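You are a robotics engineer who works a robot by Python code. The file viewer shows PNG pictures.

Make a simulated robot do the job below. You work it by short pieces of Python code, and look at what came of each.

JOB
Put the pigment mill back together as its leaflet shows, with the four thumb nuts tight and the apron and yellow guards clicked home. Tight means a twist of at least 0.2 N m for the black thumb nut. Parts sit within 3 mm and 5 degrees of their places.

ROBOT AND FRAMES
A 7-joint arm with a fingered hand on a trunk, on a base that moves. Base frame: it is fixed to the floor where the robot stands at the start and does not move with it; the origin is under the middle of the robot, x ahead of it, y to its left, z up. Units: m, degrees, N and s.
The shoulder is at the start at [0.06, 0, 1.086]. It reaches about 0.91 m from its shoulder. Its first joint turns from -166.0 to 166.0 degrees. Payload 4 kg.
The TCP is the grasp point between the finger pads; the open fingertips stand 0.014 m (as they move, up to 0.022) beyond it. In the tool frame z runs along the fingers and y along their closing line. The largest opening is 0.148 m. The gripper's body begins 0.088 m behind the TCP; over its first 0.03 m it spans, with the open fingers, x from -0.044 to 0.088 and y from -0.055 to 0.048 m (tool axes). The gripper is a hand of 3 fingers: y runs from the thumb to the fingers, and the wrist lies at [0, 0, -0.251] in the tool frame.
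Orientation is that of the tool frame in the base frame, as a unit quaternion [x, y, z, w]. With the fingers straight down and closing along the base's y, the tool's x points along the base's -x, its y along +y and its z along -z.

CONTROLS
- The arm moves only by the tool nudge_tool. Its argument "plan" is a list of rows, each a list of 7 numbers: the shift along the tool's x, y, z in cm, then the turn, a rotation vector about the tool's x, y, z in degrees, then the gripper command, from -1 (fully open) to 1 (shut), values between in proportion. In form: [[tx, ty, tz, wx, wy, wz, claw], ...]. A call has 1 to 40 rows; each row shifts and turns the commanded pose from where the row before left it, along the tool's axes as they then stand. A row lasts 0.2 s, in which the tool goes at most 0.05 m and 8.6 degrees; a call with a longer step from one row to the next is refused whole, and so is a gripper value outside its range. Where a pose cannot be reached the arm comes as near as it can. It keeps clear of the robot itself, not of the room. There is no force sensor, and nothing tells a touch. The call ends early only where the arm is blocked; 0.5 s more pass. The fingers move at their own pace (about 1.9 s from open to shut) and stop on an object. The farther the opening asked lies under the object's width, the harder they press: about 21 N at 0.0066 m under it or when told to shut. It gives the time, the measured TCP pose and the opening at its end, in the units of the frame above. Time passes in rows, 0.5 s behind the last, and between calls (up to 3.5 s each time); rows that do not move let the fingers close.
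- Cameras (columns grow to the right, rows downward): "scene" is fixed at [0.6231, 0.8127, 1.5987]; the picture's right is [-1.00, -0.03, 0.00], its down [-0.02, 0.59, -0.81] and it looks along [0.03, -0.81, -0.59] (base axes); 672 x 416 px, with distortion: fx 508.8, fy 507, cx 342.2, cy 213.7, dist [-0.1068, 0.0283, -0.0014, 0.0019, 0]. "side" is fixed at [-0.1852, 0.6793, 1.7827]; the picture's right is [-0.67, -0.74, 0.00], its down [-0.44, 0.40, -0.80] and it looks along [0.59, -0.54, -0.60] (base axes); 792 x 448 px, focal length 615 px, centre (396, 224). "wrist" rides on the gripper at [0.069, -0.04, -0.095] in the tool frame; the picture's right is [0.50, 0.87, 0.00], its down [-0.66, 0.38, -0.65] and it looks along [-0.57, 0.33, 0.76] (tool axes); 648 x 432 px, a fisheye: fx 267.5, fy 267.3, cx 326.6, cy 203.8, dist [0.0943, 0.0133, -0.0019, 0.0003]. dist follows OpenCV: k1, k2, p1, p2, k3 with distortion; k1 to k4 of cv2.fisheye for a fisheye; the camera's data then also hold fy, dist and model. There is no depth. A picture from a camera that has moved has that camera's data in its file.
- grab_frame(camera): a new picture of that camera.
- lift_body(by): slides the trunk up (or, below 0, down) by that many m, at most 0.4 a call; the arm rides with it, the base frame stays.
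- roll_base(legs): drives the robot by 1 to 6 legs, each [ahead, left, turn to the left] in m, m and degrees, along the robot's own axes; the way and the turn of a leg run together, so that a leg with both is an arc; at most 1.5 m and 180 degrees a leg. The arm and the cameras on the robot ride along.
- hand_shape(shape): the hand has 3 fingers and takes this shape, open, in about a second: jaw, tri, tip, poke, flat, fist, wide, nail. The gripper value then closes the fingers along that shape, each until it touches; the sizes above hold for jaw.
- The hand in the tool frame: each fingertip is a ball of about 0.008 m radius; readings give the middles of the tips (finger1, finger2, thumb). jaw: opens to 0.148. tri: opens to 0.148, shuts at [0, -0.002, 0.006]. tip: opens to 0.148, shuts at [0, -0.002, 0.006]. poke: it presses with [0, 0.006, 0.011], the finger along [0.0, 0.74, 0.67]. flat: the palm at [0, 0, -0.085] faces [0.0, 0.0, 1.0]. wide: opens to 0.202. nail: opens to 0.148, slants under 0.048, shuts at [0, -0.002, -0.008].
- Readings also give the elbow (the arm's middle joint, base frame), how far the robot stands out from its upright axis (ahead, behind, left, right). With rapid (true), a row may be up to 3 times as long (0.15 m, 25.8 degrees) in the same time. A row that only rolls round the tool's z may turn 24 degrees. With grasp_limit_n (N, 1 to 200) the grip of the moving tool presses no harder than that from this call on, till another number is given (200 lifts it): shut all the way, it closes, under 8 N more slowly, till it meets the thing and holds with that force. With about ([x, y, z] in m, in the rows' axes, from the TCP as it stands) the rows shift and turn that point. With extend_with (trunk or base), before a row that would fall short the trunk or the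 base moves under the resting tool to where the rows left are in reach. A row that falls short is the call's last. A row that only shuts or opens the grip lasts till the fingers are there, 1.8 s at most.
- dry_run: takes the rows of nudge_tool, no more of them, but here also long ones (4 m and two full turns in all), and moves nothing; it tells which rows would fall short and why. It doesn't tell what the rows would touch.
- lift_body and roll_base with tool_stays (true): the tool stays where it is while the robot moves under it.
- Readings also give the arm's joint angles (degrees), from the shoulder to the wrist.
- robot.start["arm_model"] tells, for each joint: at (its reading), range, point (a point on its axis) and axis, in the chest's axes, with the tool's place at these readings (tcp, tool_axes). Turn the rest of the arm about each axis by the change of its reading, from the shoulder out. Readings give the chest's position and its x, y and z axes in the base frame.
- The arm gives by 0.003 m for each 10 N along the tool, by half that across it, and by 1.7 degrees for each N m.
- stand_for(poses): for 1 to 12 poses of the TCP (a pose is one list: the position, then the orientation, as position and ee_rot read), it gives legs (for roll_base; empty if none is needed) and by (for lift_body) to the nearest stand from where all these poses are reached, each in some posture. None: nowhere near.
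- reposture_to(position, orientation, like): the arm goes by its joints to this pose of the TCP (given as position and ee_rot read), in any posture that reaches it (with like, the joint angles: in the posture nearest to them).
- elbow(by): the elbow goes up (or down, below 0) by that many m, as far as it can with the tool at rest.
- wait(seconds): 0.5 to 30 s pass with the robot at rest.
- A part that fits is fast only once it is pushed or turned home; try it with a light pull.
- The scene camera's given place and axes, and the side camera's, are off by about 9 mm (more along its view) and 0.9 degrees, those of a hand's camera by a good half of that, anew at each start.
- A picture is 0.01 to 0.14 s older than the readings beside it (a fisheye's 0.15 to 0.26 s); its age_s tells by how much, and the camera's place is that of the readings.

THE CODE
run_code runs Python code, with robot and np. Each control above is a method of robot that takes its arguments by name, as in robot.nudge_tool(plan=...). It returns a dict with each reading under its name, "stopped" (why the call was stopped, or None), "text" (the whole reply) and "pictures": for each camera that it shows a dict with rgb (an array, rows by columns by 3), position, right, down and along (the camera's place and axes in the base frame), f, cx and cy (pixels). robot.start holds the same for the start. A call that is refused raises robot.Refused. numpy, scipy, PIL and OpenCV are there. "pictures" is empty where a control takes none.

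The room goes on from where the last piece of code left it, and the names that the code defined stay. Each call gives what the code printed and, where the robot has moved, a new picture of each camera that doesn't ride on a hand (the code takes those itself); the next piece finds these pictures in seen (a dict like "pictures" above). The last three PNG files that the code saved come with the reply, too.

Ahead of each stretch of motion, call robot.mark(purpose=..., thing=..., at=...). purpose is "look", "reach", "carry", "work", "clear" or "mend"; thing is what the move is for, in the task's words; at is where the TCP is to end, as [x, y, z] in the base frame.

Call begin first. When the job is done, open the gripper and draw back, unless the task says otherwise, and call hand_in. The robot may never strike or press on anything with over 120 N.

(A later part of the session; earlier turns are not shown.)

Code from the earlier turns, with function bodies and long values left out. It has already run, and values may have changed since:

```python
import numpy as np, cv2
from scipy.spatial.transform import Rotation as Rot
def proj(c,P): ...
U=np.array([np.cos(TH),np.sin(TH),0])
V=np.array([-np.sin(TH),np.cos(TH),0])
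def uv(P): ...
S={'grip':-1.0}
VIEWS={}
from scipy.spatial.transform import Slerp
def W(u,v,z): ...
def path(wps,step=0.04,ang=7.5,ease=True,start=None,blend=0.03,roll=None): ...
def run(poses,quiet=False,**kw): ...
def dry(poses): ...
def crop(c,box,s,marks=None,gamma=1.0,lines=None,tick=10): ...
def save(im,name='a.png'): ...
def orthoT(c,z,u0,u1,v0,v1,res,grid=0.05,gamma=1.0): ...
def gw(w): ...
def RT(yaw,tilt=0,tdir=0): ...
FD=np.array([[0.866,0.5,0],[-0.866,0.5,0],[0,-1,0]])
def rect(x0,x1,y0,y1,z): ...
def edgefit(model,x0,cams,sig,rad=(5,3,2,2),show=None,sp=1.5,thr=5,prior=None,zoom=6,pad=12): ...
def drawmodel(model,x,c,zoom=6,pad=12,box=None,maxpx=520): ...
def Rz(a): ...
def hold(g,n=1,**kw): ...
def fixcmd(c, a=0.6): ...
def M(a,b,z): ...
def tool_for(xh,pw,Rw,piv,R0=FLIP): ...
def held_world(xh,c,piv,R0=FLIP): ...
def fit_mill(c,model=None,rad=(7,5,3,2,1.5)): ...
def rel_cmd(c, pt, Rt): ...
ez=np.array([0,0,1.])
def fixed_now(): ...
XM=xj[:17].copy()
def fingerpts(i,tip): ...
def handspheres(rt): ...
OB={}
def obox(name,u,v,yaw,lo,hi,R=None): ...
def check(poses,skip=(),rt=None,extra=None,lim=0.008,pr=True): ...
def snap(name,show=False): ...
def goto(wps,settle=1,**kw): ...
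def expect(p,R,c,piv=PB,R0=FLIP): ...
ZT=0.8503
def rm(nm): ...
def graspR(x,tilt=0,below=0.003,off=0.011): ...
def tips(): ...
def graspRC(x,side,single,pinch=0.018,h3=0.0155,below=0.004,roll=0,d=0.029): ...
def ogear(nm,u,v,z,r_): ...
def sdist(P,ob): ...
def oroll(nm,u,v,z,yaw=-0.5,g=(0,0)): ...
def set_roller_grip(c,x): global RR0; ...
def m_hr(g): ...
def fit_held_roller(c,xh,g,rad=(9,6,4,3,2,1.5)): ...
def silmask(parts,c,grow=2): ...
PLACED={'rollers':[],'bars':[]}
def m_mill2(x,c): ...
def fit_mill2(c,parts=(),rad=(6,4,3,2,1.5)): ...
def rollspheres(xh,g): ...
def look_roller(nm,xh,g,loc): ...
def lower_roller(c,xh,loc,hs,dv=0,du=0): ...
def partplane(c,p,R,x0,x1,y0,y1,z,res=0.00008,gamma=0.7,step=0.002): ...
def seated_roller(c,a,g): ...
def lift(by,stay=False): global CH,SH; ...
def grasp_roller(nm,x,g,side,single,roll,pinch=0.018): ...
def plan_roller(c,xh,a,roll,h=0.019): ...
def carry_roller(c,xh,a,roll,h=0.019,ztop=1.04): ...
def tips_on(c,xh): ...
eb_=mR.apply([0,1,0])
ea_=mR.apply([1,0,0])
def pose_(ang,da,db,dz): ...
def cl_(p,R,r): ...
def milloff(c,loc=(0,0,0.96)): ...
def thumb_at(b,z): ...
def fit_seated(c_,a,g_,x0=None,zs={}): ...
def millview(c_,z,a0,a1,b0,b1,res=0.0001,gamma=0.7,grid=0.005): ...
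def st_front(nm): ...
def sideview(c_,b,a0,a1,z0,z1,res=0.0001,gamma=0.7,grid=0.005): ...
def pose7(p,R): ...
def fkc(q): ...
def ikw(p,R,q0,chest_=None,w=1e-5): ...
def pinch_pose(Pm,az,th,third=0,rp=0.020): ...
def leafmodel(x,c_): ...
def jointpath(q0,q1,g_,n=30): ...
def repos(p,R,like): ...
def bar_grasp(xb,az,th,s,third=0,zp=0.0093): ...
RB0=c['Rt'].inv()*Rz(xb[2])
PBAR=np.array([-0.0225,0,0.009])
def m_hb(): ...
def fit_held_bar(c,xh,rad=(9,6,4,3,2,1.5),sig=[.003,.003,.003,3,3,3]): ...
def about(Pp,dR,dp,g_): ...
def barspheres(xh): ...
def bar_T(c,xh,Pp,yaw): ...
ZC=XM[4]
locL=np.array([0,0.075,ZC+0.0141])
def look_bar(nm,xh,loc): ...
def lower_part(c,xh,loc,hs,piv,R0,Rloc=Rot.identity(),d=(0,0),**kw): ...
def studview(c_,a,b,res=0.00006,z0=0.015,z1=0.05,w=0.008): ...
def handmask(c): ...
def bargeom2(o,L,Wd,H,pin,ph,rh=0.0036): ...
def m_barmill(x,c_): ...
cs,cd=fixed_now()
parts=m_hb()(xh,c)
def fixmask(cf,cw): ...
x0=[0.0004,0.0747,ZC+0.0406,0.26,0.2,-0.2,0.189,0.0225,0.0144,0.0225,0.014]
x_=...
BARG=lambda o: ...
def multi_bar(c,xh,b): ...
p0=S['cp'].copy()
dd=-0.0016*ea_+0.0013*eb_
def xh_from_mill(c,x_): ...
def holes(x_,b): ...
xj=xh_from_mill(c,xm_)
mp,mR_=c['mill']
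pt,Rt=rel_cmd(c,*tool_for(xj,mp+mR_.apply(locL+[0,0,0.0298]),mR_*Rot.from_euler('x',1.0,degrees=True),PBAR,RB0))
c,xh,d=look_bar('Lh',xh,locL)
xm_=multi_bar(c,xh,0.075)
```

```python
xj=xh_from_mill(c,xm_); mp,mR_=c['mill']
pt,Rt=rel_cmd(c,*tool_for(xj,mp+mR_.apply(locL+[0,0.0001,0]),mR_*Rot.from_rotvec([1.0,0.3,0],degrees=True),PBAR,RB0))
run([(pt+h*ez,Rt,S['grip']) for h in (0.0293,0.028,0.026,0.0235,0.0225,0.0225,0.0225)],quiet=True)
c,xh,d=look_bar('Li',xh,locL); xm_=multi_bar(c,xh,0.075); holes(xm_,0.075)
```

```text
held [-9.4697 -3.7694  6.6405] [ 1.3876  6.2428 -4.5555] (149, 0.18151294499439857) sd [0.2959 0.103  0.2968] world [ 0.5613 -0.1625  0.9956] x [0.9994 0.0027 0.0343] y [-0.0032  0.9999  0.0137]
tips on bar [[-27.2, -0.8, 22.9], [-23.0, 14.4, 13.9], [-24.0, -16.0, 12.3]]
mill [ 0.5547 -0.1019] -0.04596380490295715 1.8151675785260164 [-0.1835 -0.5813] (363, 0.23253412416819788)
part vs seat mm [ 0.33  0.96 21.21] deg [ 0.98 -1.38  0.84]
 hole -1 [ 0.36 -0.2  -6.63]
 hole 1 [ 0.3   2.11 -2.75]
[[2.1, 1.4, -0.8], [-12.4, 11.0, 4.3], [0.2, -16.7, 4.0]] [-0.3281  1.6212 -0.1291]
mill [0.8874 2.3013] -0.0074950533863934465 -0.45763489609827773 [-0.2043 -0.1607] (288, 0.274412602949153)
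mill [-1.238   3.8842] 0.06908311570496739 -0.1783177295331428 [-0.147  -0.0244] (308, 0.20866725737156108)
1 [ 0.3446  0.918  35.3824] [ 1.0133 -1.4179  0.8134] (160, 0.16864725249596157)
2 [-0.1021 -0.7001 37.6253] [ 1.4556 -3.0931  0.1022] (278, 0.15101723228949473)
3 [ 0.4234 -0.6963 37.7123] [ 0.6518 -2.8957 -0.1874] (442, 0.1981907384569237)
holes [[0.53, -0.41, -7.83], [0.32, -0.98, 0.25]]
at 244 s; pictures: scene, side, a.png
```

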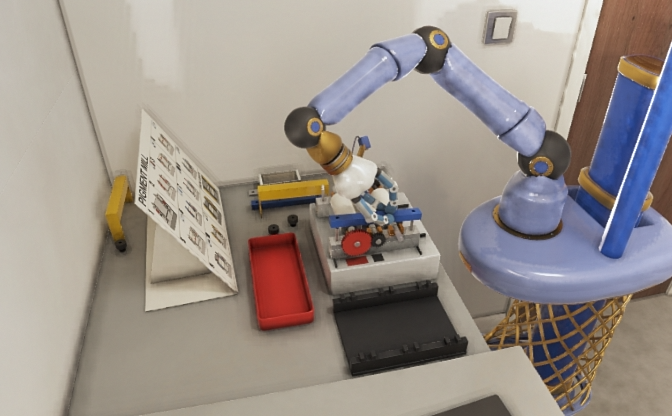

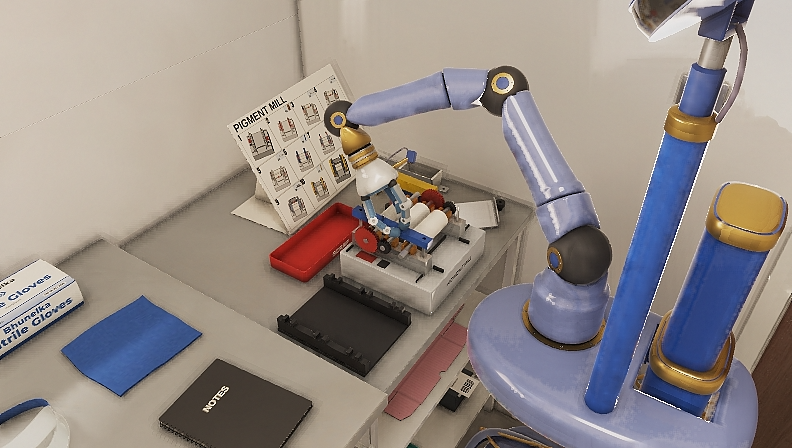

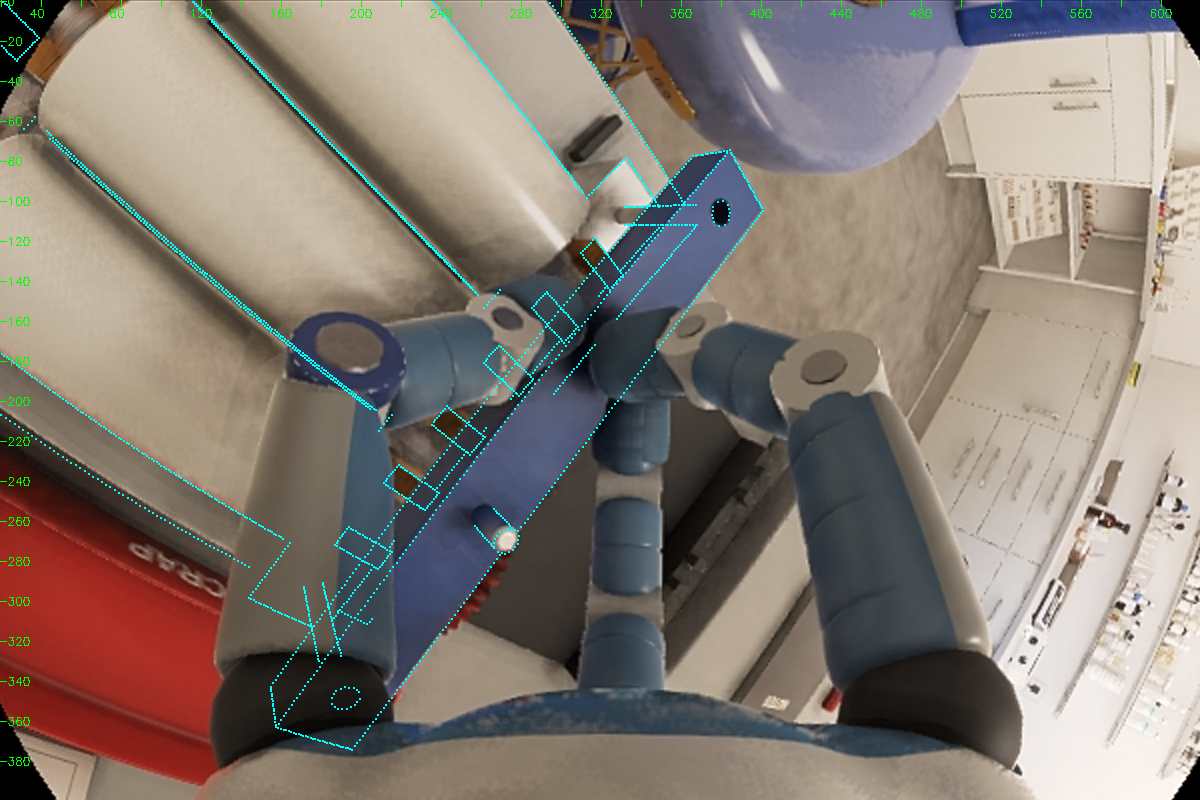

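```python
Ps=M(-0.08,0.075,ZC+0.04)
run([about(Ps,Rz(a_),np.zeros(3),S['grip']) for a_ in (0.3,0.55,0.55,0.55,0.55)],quiet=True)
c,xh,d=look_bar('Lj',xh,locL); xm_=multi_bar(c,xh,0.075); holes(xm_,0.075)
```

```text
Traceback (most recent call last):
  File "code161", line 3, in <module>
    run([about(Ps,Rz(a_),np.zeros(3),S['grip']) for a_ in (0.3,0.55,0.55,0.55,0.55)],quiet=True)
    ~~~^^^^^^^^^^^^^^^^^^^^^^^^^^^^^^^^^^^^^^^^^^^^^^^^^^^^^^^^^^^^^^^^^^^^^^^^^^^^^^^^^^^^^^^^^
  File "code8", line 46, in run
    r=upd(robot.nudge_tool(plan=rows_from(ch),**kw))
          ~~~~~~~~~~~~~~~~^^^^^^^^^^^^^^^^^^^^^^^^^
Refused: row 1 steps farther than a row can; nothing moved
at 244 s; pictures: scene, side
```

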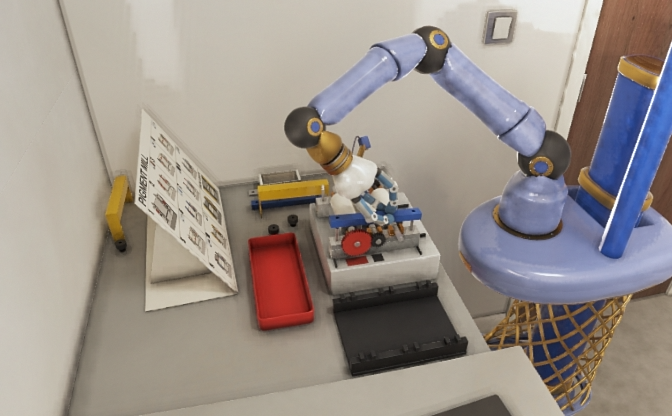

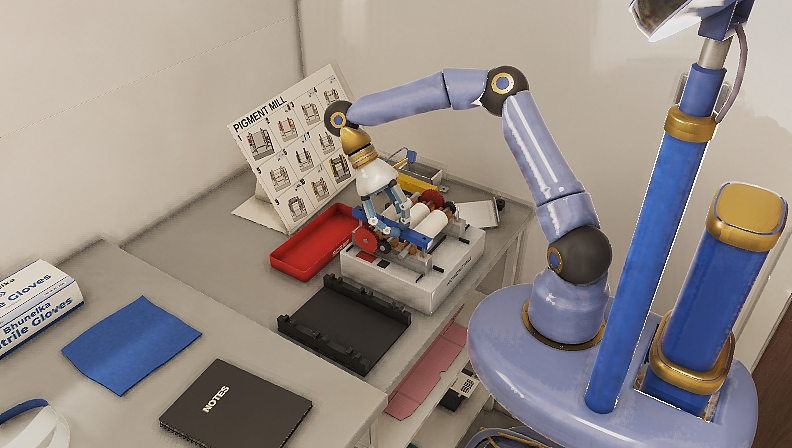

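```python
def Zr(a): return Rot.from_euler('z',a,degrees=True)
run([about(Ps,Zr(a_),np.zeros(3),S['grip']) for a_ in (0.3,0.55,0.55,0.55,0.55)],quiet=True)
c,xh,d=look_bar('Lj',xh,locL); xm_=multi_bar(c,xh,0.075); holes(xm_,0.075)
```

```text
held [-9.333  -3.9482  6.329 ] [ 1.5603  5.5211 -4.9157] (147, 0.18568698988119492) sd [0.3076 0.1051 0.2958] world [ 0.5617 -0.1614  0.9965] x [0.9988 0.0146 0.0459] y [-0.0155  0.9997  0.0194]
tips on bar [[-28.4, 0.7, 23.1], [-23.1, 14.7, 13.6], [-24.1, -15.7, 12.1]]
mill [ 0.6263 -0.1052] -0.007788116428419145 1.9656893986277464 [-0.1612 -0.589 ] (368, 0.2144161016226105)
part vs seat mm [ 0.77  2.07 21.93] deg [ 1.32 -2.03  1.49]
 hole -1 [ 0.85  0.02 -6.82]
 hole 1 [ 0.69  4.11 -1.11]
[[2.7, 2.9, -0.2], [-12.4, 11.0, 4.3], [0.2, -16.7, 4.0]] [-0.2404  2.1228  0.2626]
mill [0.8733 2.2574] 0.021025541465779507 -0.44438064187980786 [-0.2097 -0.1607] (289, 0.27320010928483296)
mill [-1.253   3.9111] 0.05207015589540909 -0.12521133645927424 [-0.1386 -0.0145] (309, 0.20681714083841693)
1 [ 0.7693  2.033  36.0855] [ 1.2995 -2.0576  1.4623] (156, 0.16743691126356092)
2 [ 0.4082  0.3454 38.0467] [ 2.1342 -3.346   0.9707] (283, 0.13991869458652637)
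3 [ 0.9261  0.6398 38.2556] [ 1.0791 -3.3008  0.6849] (443, 0.22415704952716436)
holes [[1.06, -0.27, -7.86], [0.79, 1.55, 1.37]]
at 245 s; pictures: scene, side, a.png
```

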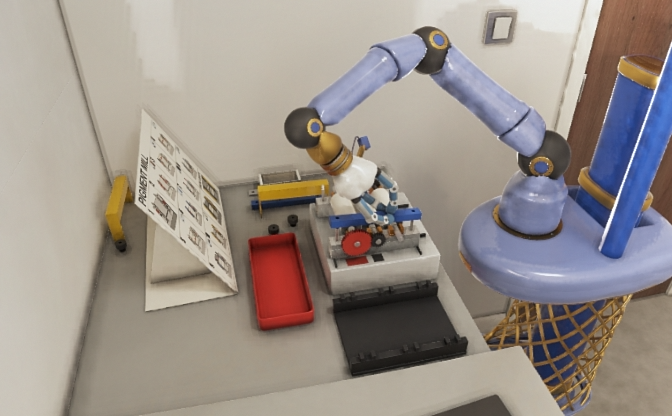

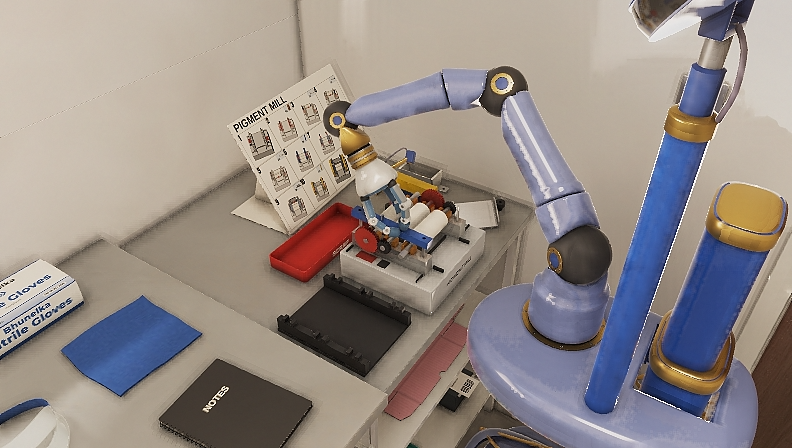

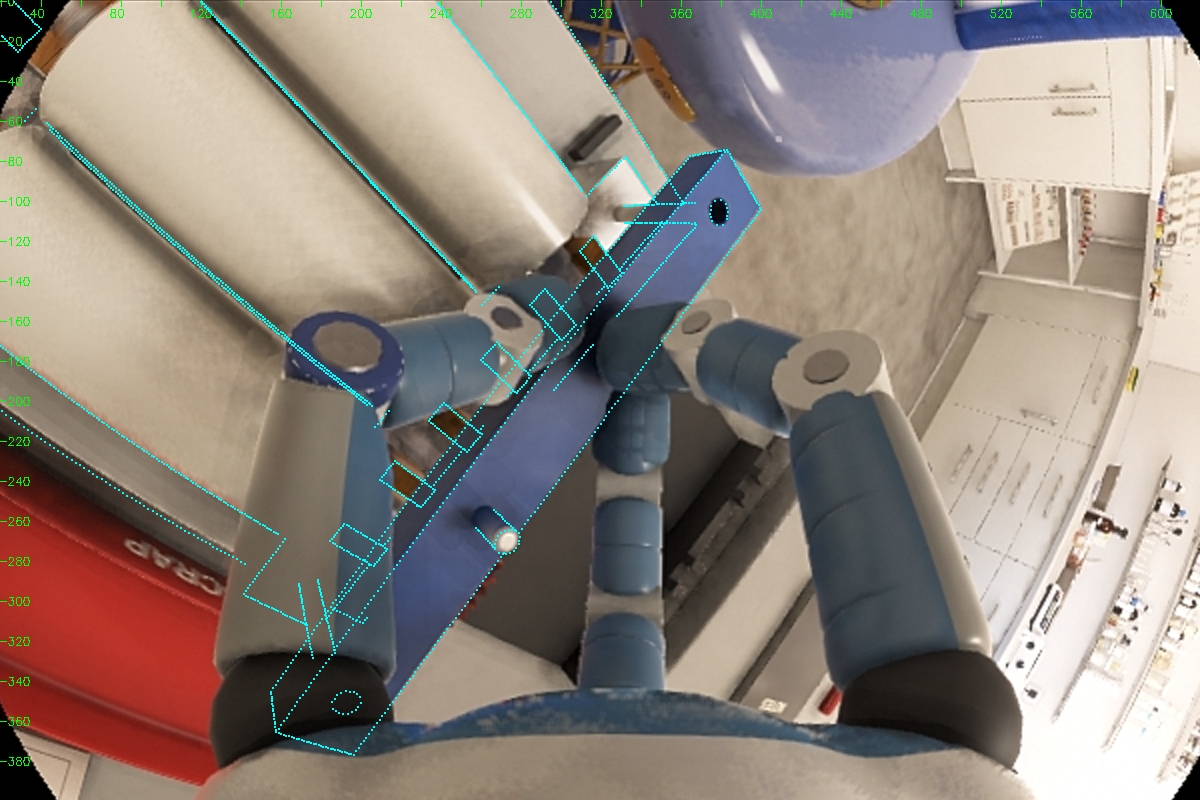

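```python
Pp=S['cp']+S['cR'].apply(xh[:3]); ps=[]
for a_,pi_ in ((-0.2,0.8),(-0.4,1.6),(-0.6,2),(-0.8,2),(-0.8,2),(-0.8,2),(-0.8,2)):
    p,R,g_=about(Pp,Rot.from_rotvec(eb_*np.radians(pi_)),np.zeros(3),S['grip']); ps.append((Ps+Zr(a_).apply(p-Ps),Zr(a_)*R,g_))
run(ps,quiet=True)
c,xh,d=look_bar('Lk',xh,locL); xm_=multi_bar(c,xh,0.075); holes(xm_,0.075)
```

```text
held [-8.8815 -4.2838  5.8575] [ 0.1218  5.9592 -5.7007] (149, 0.16528971654125812) sd [0.2848 0.0965 0.2895] world [ 0.5609 -0.163   0.9953] x [ 1.      0.0004 -0.0082] y [-0.0001  0.999   0.0452]
tips on bar [[-29.0, -0.2, 22.3], [-24.4, 14.8, 14.2], [-23.8, -16.0, 11.4]]
mill [ 0.698 -0.203] -0.15511678263575646 1.7685170692104715 [-0.1934 -0.5517] (371, 0.1967397954616158)
part vs seat mm [-0.38  0.6  21.  ] deg [2.78 1.04 0.79]
 hole -1 [-0.36 -0.54 -3.47]
 hole 1 [-0.4   1.73 -6.32]
[[3.5, 1.3, 0.0], [-10.6, 11.3, 3.9], [0.0, -17.8, 4.1]] [-0.6355  1.8854 -0.1868]
mill [0.8987 2.1394] -0.0383869399169543 -0.4901034577093517 [-0.2016 -0.1466] (286, 0.27054915156550485)
mill [-1.2708  3.9964] 0.052628095240042194 -0.057049723116377654 [-0.1348 -0.0166] (315, 0.21271590159816023)
1 [-0.3517  0.6147 35.0829] [2.807  1.0953 0.8122] (163, 0.14375294491882115)
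2 [-1.0252 -0.6378 36.7014] [ 3.4562 -0.1337  0.366 ] (272, 0.15903401609965573)
3 [-0.2585 -0.4975 36.7421] [2.7938 0.0121 0.09  ] (436, 0.21875044252921103)
holes [[-0.26, -0.62, -4.74], [-0.26, -0.37, -4.77]]
at 247 s; pictures: scene, side, a.png
```

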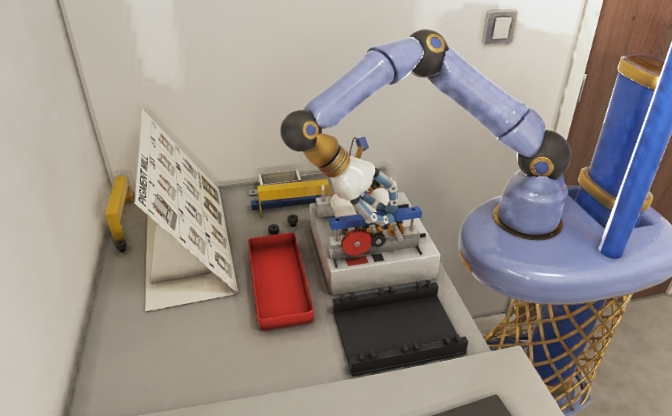

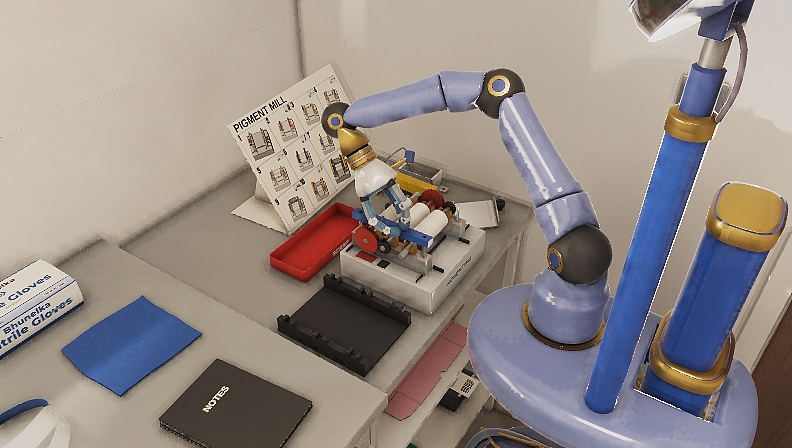

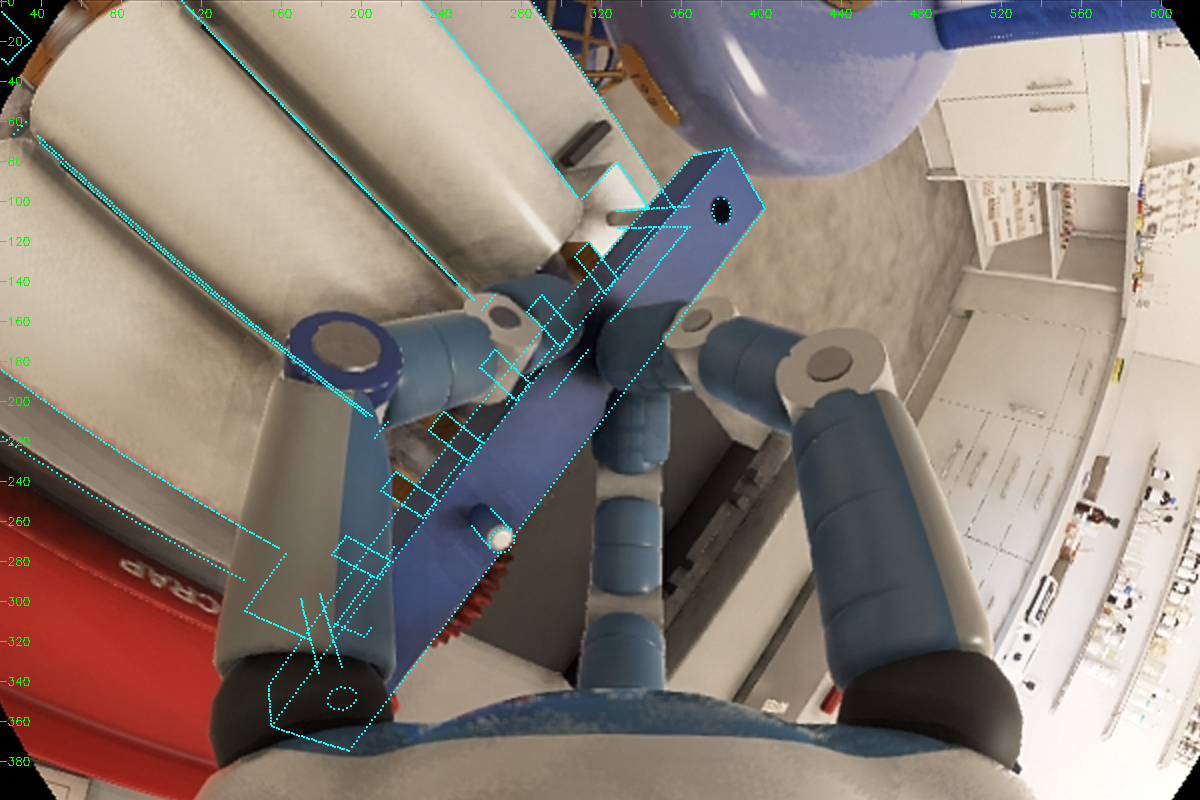

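```python
Pp=S['cp']+S['cR'].apply(xh[:3]); dR=Rot.from_rotvec(ea_*np.radians(-2.0)); off=milloff(c,(-0.02,0.075,0.98))+(c['P']-c['cp'])
for dz in (0.010,0.014,0.017,0.020):
    p,R,_=about(Pp,dR,-dz*ez,0); print(dz,cl_(p+off,R,[0.008,0.016,0.018]),cl_(p+off,R,0.024))
```

```text
0.01 {'seatR2': 4.8} {'seatR2': 3.8}
0.014 {'seatR1': 4.3, 'seatR2': 1.8} {'seatR1': 1.8, 'seatR1_g1': 2.0, 'seatR2': 0.8}
0.017 {'seatR1': 1.7, 'seatR1_g1': 3.0, 'seatR2': -0.3} {'seatR1': -0.8, 'seatR1_g1': -0.8, 'seatR2': -1.3}
0.02 {'seatR1': -0.7, 'seatR1_g1': 0.1, 'seatR2': -2.2} {'seatR1': -3.2, 'seatR1_g1': -3.6, 'seatR2': -3.2}
at 247 s; pictures: none, as the robot has not moved
```

```python
robot.mark(purpose='carry',thing='left blue bar',at=list(S['cp']-0.015*ez))
goto([about(Pp,dR,-0.015*ez,S['grip'])],step=0.004,settle=1); print(tips())
robot.mark(purpose='clear',thing='left blue bar',at=list(S['cp']+0.03*ez))
hold(gw(0.032),1); print(tips())
c=snap('Ll'); PLACED['bars'].append(0.075); fit_mill2(c)
def seated_bar(c,b,fixed=True):
    cams=[c]
    x0=[0,b,ZC+0.0141,0,0,0,0.189,0.022,0.015,0.0225,0.0135]
    if fixed:
        cs,cd=fixed_now()
        for cf in (cs,cd): fixmask(cf,c); fit_mill(cf,m_mill2,(3,2,1.5,1.2))
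        cams+=[cs,cd]
    x_,sd=edgefit(m_barmill,x0,cams,[.001,.001,.003,1,2,0.5,0,0,0,0,0],rad=(5,3,2,1.5,1.2),sp=1.5); print('bar',(x_[:3]-[0,b,ZC])*1000,x_[3:6],edgefit.q); return x_
x_=seated_bar(c,0.075); save(drawmodel(m_barmill,x_,c,2,box=(20,0,620,400),maxpx=1200),'a.png')
```

```text
t 248.9 stop None p [ 0.5587 -0.014   1.0006] err mm [-1.1  1.5  0. ] deg [ 0.06 -0.02 -0.24] w 0.0229 q [35.0, 52.0, 60.7, 85.6, -22.4, 103.9, -81.9] trunk [-0.516, 0.074]
[[3.6, 1.7, 0.2], [-10.6, 11.3, 3.9], [0.0, -17.8, 4.1]]
t 250.2 stop None p [ 0.5592 -0.0134  1.0002] err mm [-0.6  2.1 -0.4] deg [ 0.2  -0.08 -0.28] w 0.0315 q [35.1, 52.0, 60.7, 85.5, -22.4, 103.9, -81.9] trunk [-0.516, 0.074]
[[18.8, 9.5, 4.8], [-20.1, 12.2, 5.7], [0.1, -22.9, 6.5]]
mill [ 0.694  -0.5385] -0.14040942510620635 1.2507538396677274 [-0.12    0.0085] (313, 0.15309441149823)
mill [ 0.3837 -2.933 ] -0.0076449883602864865 -1.7275431066036706 [ 0.1039 -0.045 ] (227, 0.2086970882052473)
mill [-0.4532 -0.7236] 0.07350777963171007 -1.276616583256579 [ 0.1624 -0.1086] (289, 0.2251455811714823)
bar [-1.1923  0.3034 13.8507] [-1.2723 -0.212   0.2259] (422, 0.17445336210713702)
at 250 s; pictures: scene, side, a.png
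```

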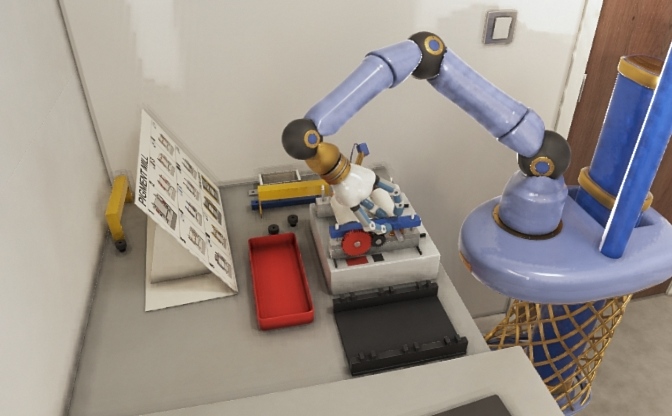

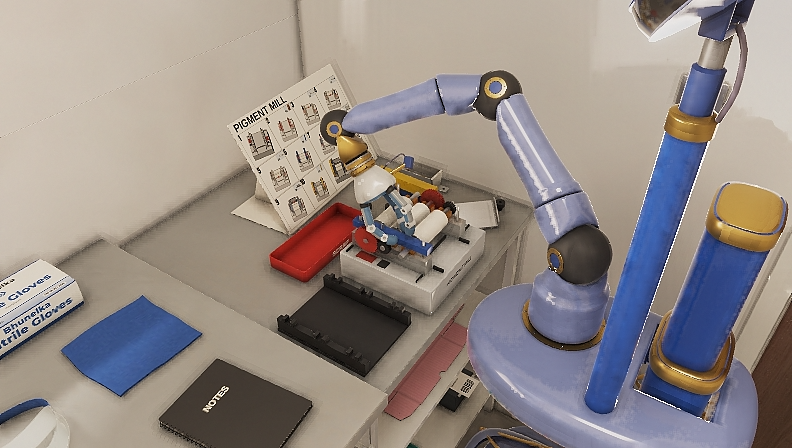

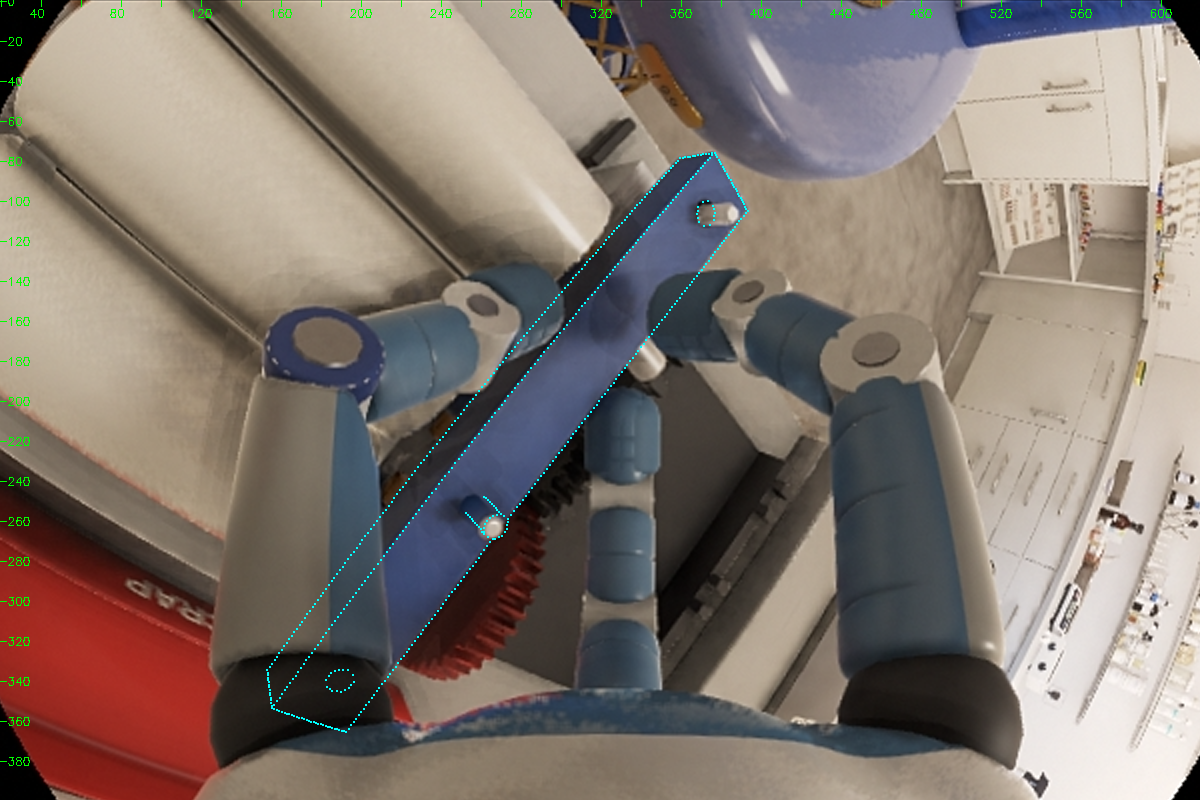

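```python
rm('barL'); q=uv(M(0,0.075,0)); obox('barLs',q[0],q[1],XM[2],(-0.0945,-0.011,ZC+0.014),(0.0945,0.011,ZC+0.029)); obox('pinL',q[0],q[1],XM[2],(0.0195,-0.003,ZC+0.029),(0.0255,0.003,ZC+0.043))
for v_ in (-0.3,-0.05,0.1):
    for u_ in (1.06,1.09,1.12,1.15,1.2):
        r=robot.stand_for(poses=[pose7(W(u_,v_,1.14 if v_<-0.1 else 1.0),RT(0,88,0))]); print(v_,u_,r['text'].replace('\n',' '))
cs,cd=fixed_now()
save(np.hstack([orthoT(cs,ZT,0.83,1.2,-0.65,-0.05,0.0008),orthoT(VIEWS['Lc'],ZT,0.83,1.2,-0.65,-0.05,0.0008)]),'a.png')
save(crop(VIEWS['Lc'],(370,130,560,330),5),'b.png'); save(crop(cs,(90,160,250,330),6),'c.png')
```

```text
-0.3 1.06 legs: None by: None
-0.3 1.09 legs: None by: None
-0.3 1.12 legs: None by: None
-0.3 1.15 legs: None by: None
-0.3 1.2 legs: None by: None
-0.05 1.06 legs: None by: None
-0.05 1.09 legs: None by: None
-0.05 1.12 legs: None by: None
-0.05 1.15 legs: None by: None
-0.05 1.2 legs: None by: None
0.1 1.06 legs: None by: None
0.1 1.09 legs: None by: None
0.1 1.12 legs: None by: None
0.1 1.15 legs: None by: None
0.1 1.2 legs: None by: None
at 250 s; pictures: scene, side, a.png, b.png, c.png
```

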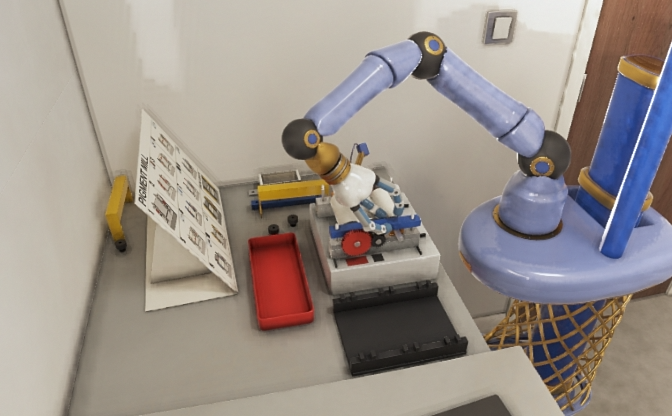

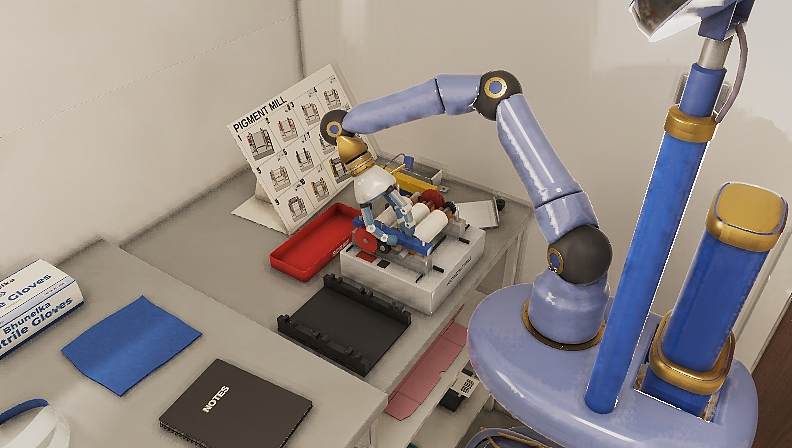

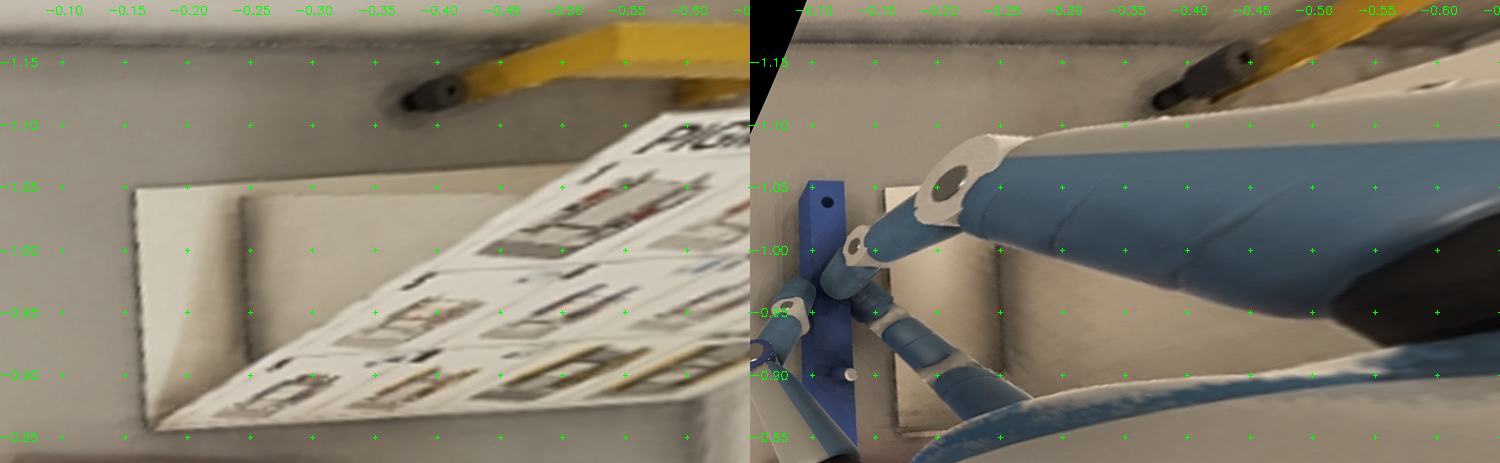

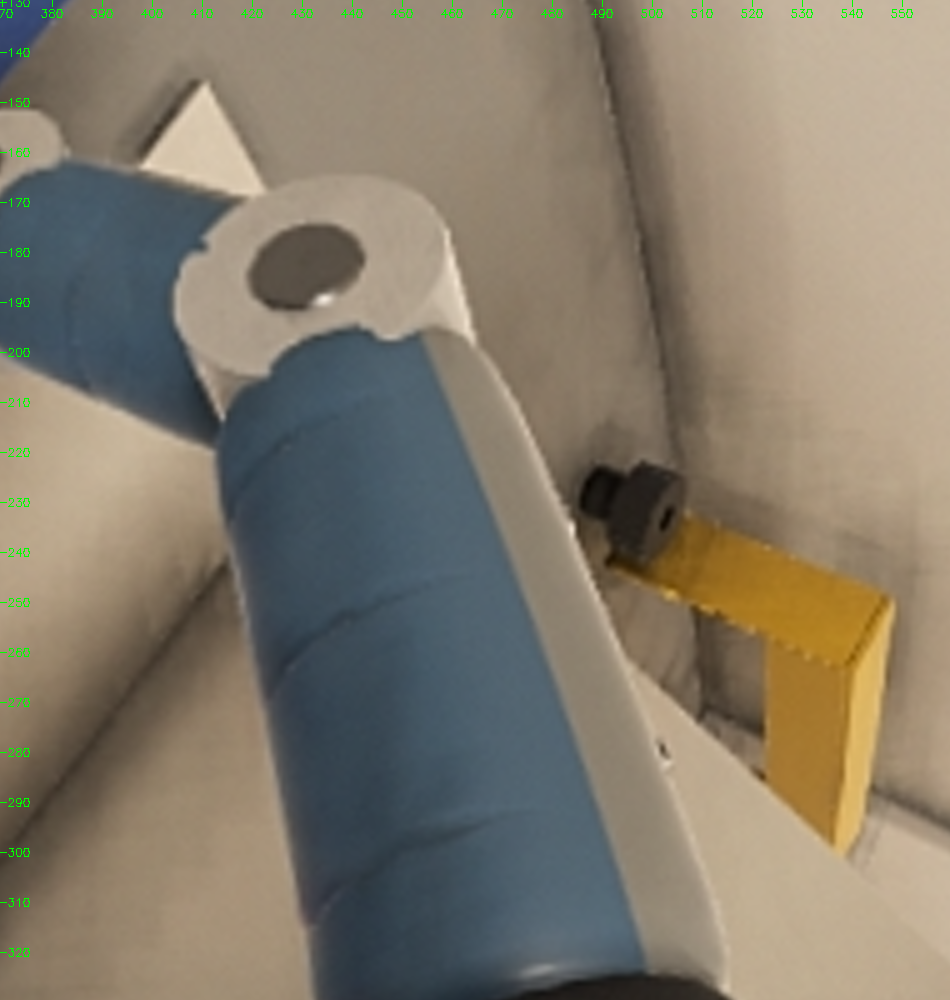

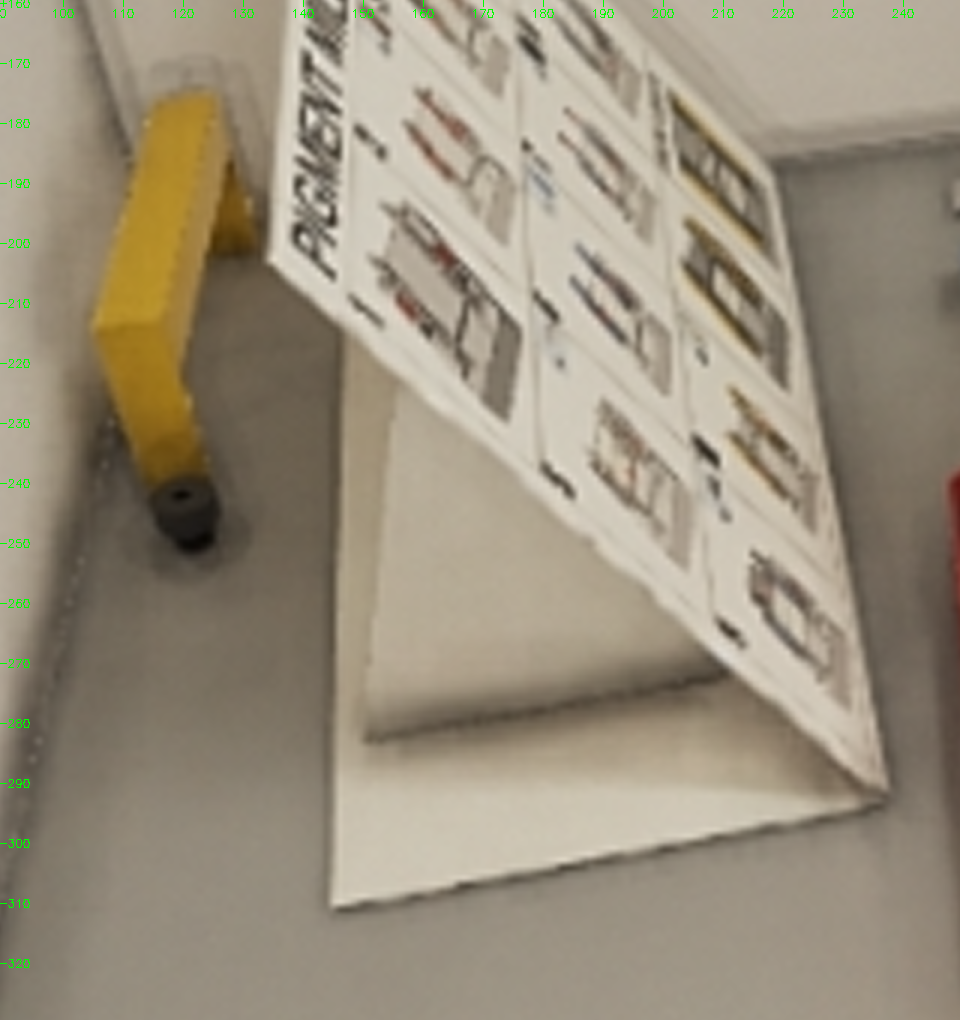

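```python
lp,lR,_,_=OB['leaf']; ln=lR.apply([0,0,1]); Pc=lp+lR.apply([0.04,0.06,0]); print(uv(Pc))
Rt_=RT(30,45,0)    # finger1 on the near side
print(uv(Rt_.apply(FD[0])),uv(S['cR'].apply(FD[0])))
gT=gw(0.010); r_=0.013; T=np.array([Rt_.apply(FD[i]*r_+[0,0,0.006]) for i in range(3)]); reach=(-(T@ln)).max()+0.008; print(T@ln,reach)
p_touch=Pc+ln*reach; p_pre=p_touch-U*0.012
wps=[(S['cp']+0.035*ez+0.01*U,S['cR'],gw(0.03)),(W(0.68,-0.18,1.06),Slerp([0,1],Rot.concatenate([S['cR'],Rt_]))(0.55),gT),(p_pre-0.05*U+0.04*ez,Rt_,gT),(p_pre,Rt_,gT)]
ps=path(wps,step=0.04,ang=8,blend=0.04); print(len(ps)); check(ps,lim=0.02); t=dry(ps+[(p_touch+0.006*U,Rt_,gT)])
```

```text
[ 0.8883 -0.1998  0.9101]
[-0.7071  0.     -0.7071] [-0.7442  0.0977  0.6608]
[-0.0024 -0.008  -0.0069] 0.016021665113921914
15
clearance mm {'trayF': (12.6, 14), 'leaf': (10.2, 14), 'seatR1': (14.9, 0), 'seatR1_g1': (17.7, 0), 'seatR2': (19.0, 0), 'barLs': (10.6, 0), 'pinL': (19.9, 1)}
dry: every row is in reach
fingertips at the last pose, as now bent (base frame): [[0.891, 0.04, 0.899], [0.909, 0.067, 0.922], [0.919, 0.028, 0.922]]
at 250 s; pictures: scene, side
```

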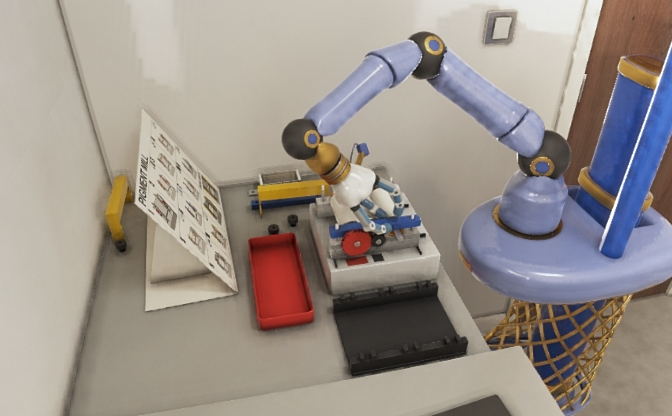

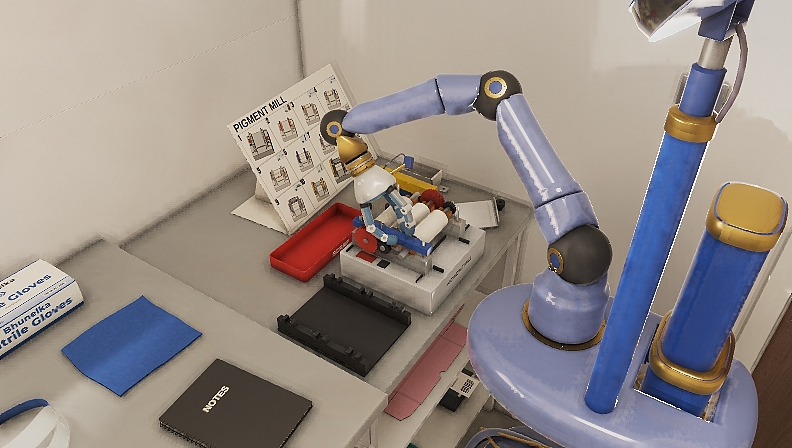

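```python
robot.mark(purpose='reach',thing='leaflet stand (is it loose? it bars the way to a nut and a guard)',at=list(p_touch))
fixcmd(c,0.7); ps=path(wps,step=0.04,ang=8,blend=0.04); run(ps+[ps[-1]]*2)
c=snap('Pa'); print((c['P']-c['cp'])*1000,tips()); cs0,cd0=fixed_now()
def m_leaf(x,c_):
    R=Zr(x[2])*lR; p=lp+x[0]*U+x[1]*V; lo,hi=OB['leaf'][2:4]; return [(rect(0,0.42,0,0.297,0),[],p,R)]
save(drawmodel(m_leaf,[0,0,0],c,2,box=(0,0,648,432),maxpx=1300),'a.png')
```

```text
t 253.7 stop None p [0.8851 0.0403 0.9178] err mm [ 0.5  1.6 -0.2] deg [0.13 0.26 0.06] w 0.0102 q [27.3, 50.0, 38.6, 92.2, -100.2, 20.0, -40.1] trunk [-0.516, 0.074]
[0.6544 1.2465 0.7776] [[11.1, 6.1, 5.6], [-11.0, 6.1, 6.2], [-0.1, -13.6, 5.4]]
at 254 s; pictures: scene, side, a.png
```

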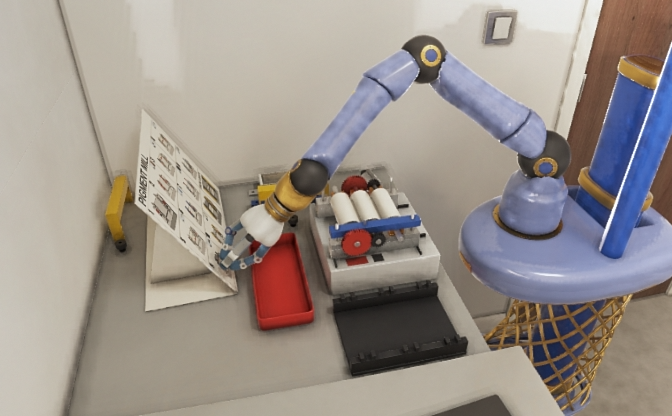

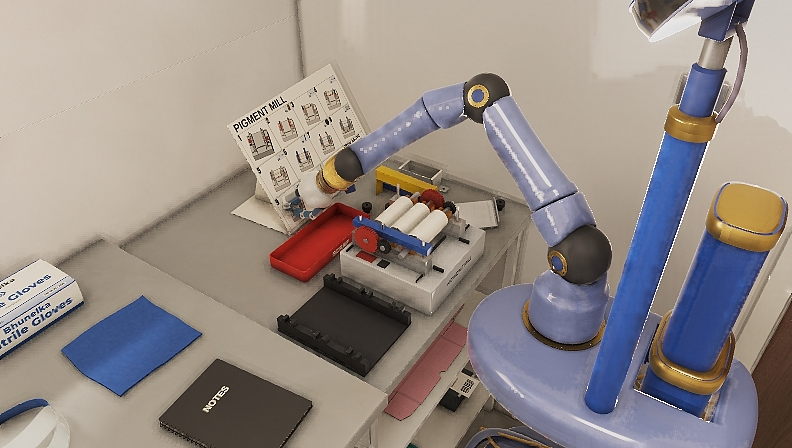

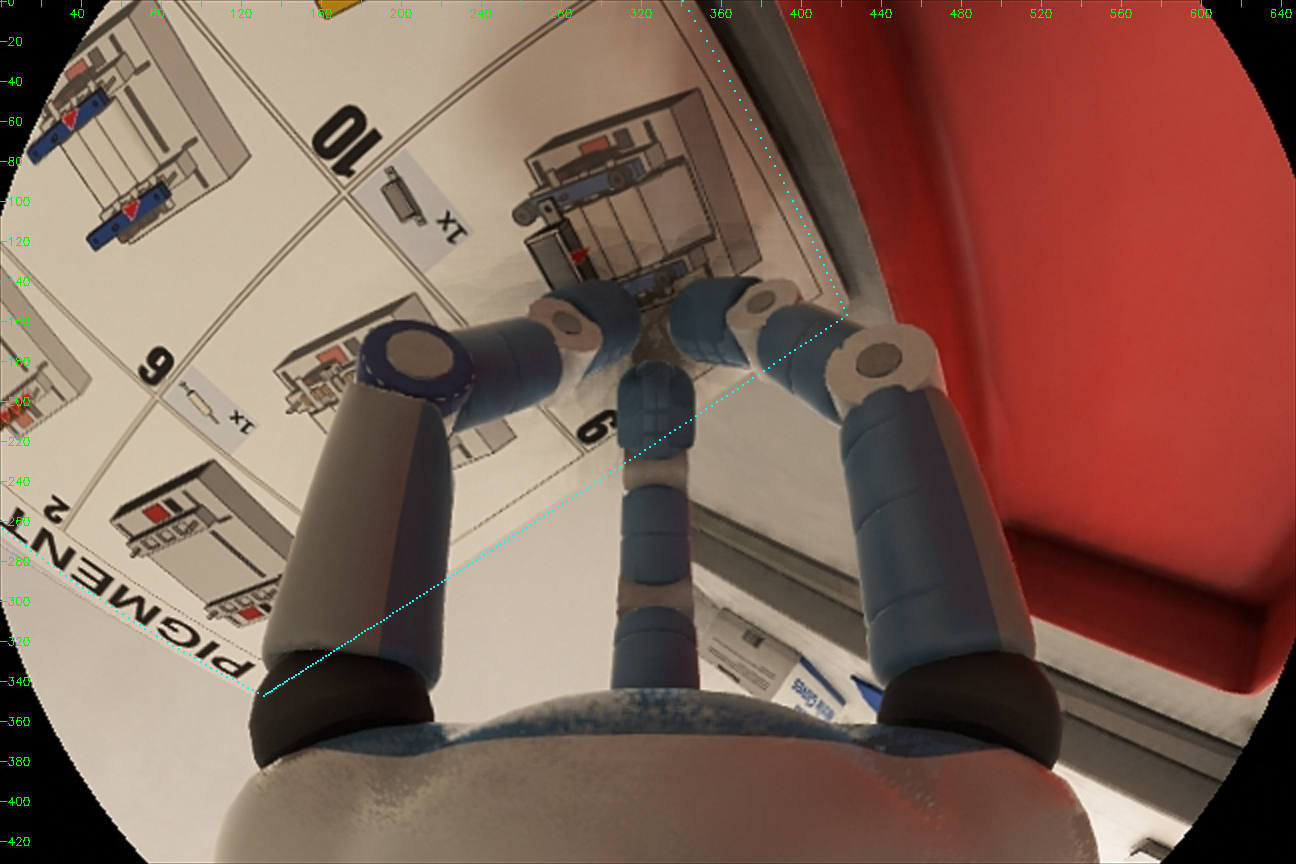

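```python
robot.mark(purpose='work',thing='leaflet stand (light touch)',at=list(p_touch+0.003*U))
d0=c['P']-c['cp']; p0=S['cp'].copy()
def leafshift(cs1,cs0):
    out=[]
    for box in ((138,295,175,318),(125,185,160,222)):
        a=cv2.cvtColor(cs0['rgb'],cv2.COLOR_RGB2GRAY)[box[1]:box[3],box[0]:box[2]].astype(np.float32); b=cv2.cvtColor(cs1['rgb'],cv2.COLOR_RGB2GRAY)[box[1]:box[3],box[0]:box[2]].astype(np.float32)
        wm=np.eye(2,3,dtype=np.float32); cc,wm=cv2.findTransformECC(a,b,wm,cv2.MOTION_TRANSLATION); out.append(np.round(wm[:,2],2).tolist())
    return out
run([(p0+U*s,S['cR'],S['grip']) for s in (0.004,0.008,0.011,0.013,0.0145,0.0145,0.0145)])
c=snap('Pb'); print(uv(c['P']-c['cp']-d0)*1000,tips()); cs1,cd1=fixed_now(); print(leafshift(cs1,cs0)); save(crop(c,(200,60,460,260),4),'a.png')
```

```text
t 255.4 stop None p [0.8975 0.0434 0.9177] err mm [-1.1  0.8 -0.3] deg [0.13 0.26 0.06] w 0.0097 q [26.2, 51.7, 38.3, 88.7, -96.1, 20.2, -44.9] trunk [-0.516, 0.074]
[-1.6993 -0.3888 -0.6912] [[11.1, 6.1, 5.6], [-10.2, 6.4, 6.2], [-0.1, -13.6, 5.4]]
[[-1.7999999523162842, 0.14000000059604645], [-1.8600000143051147, 0.25]]
at 255 s; pictures: scene, side, a.png
```

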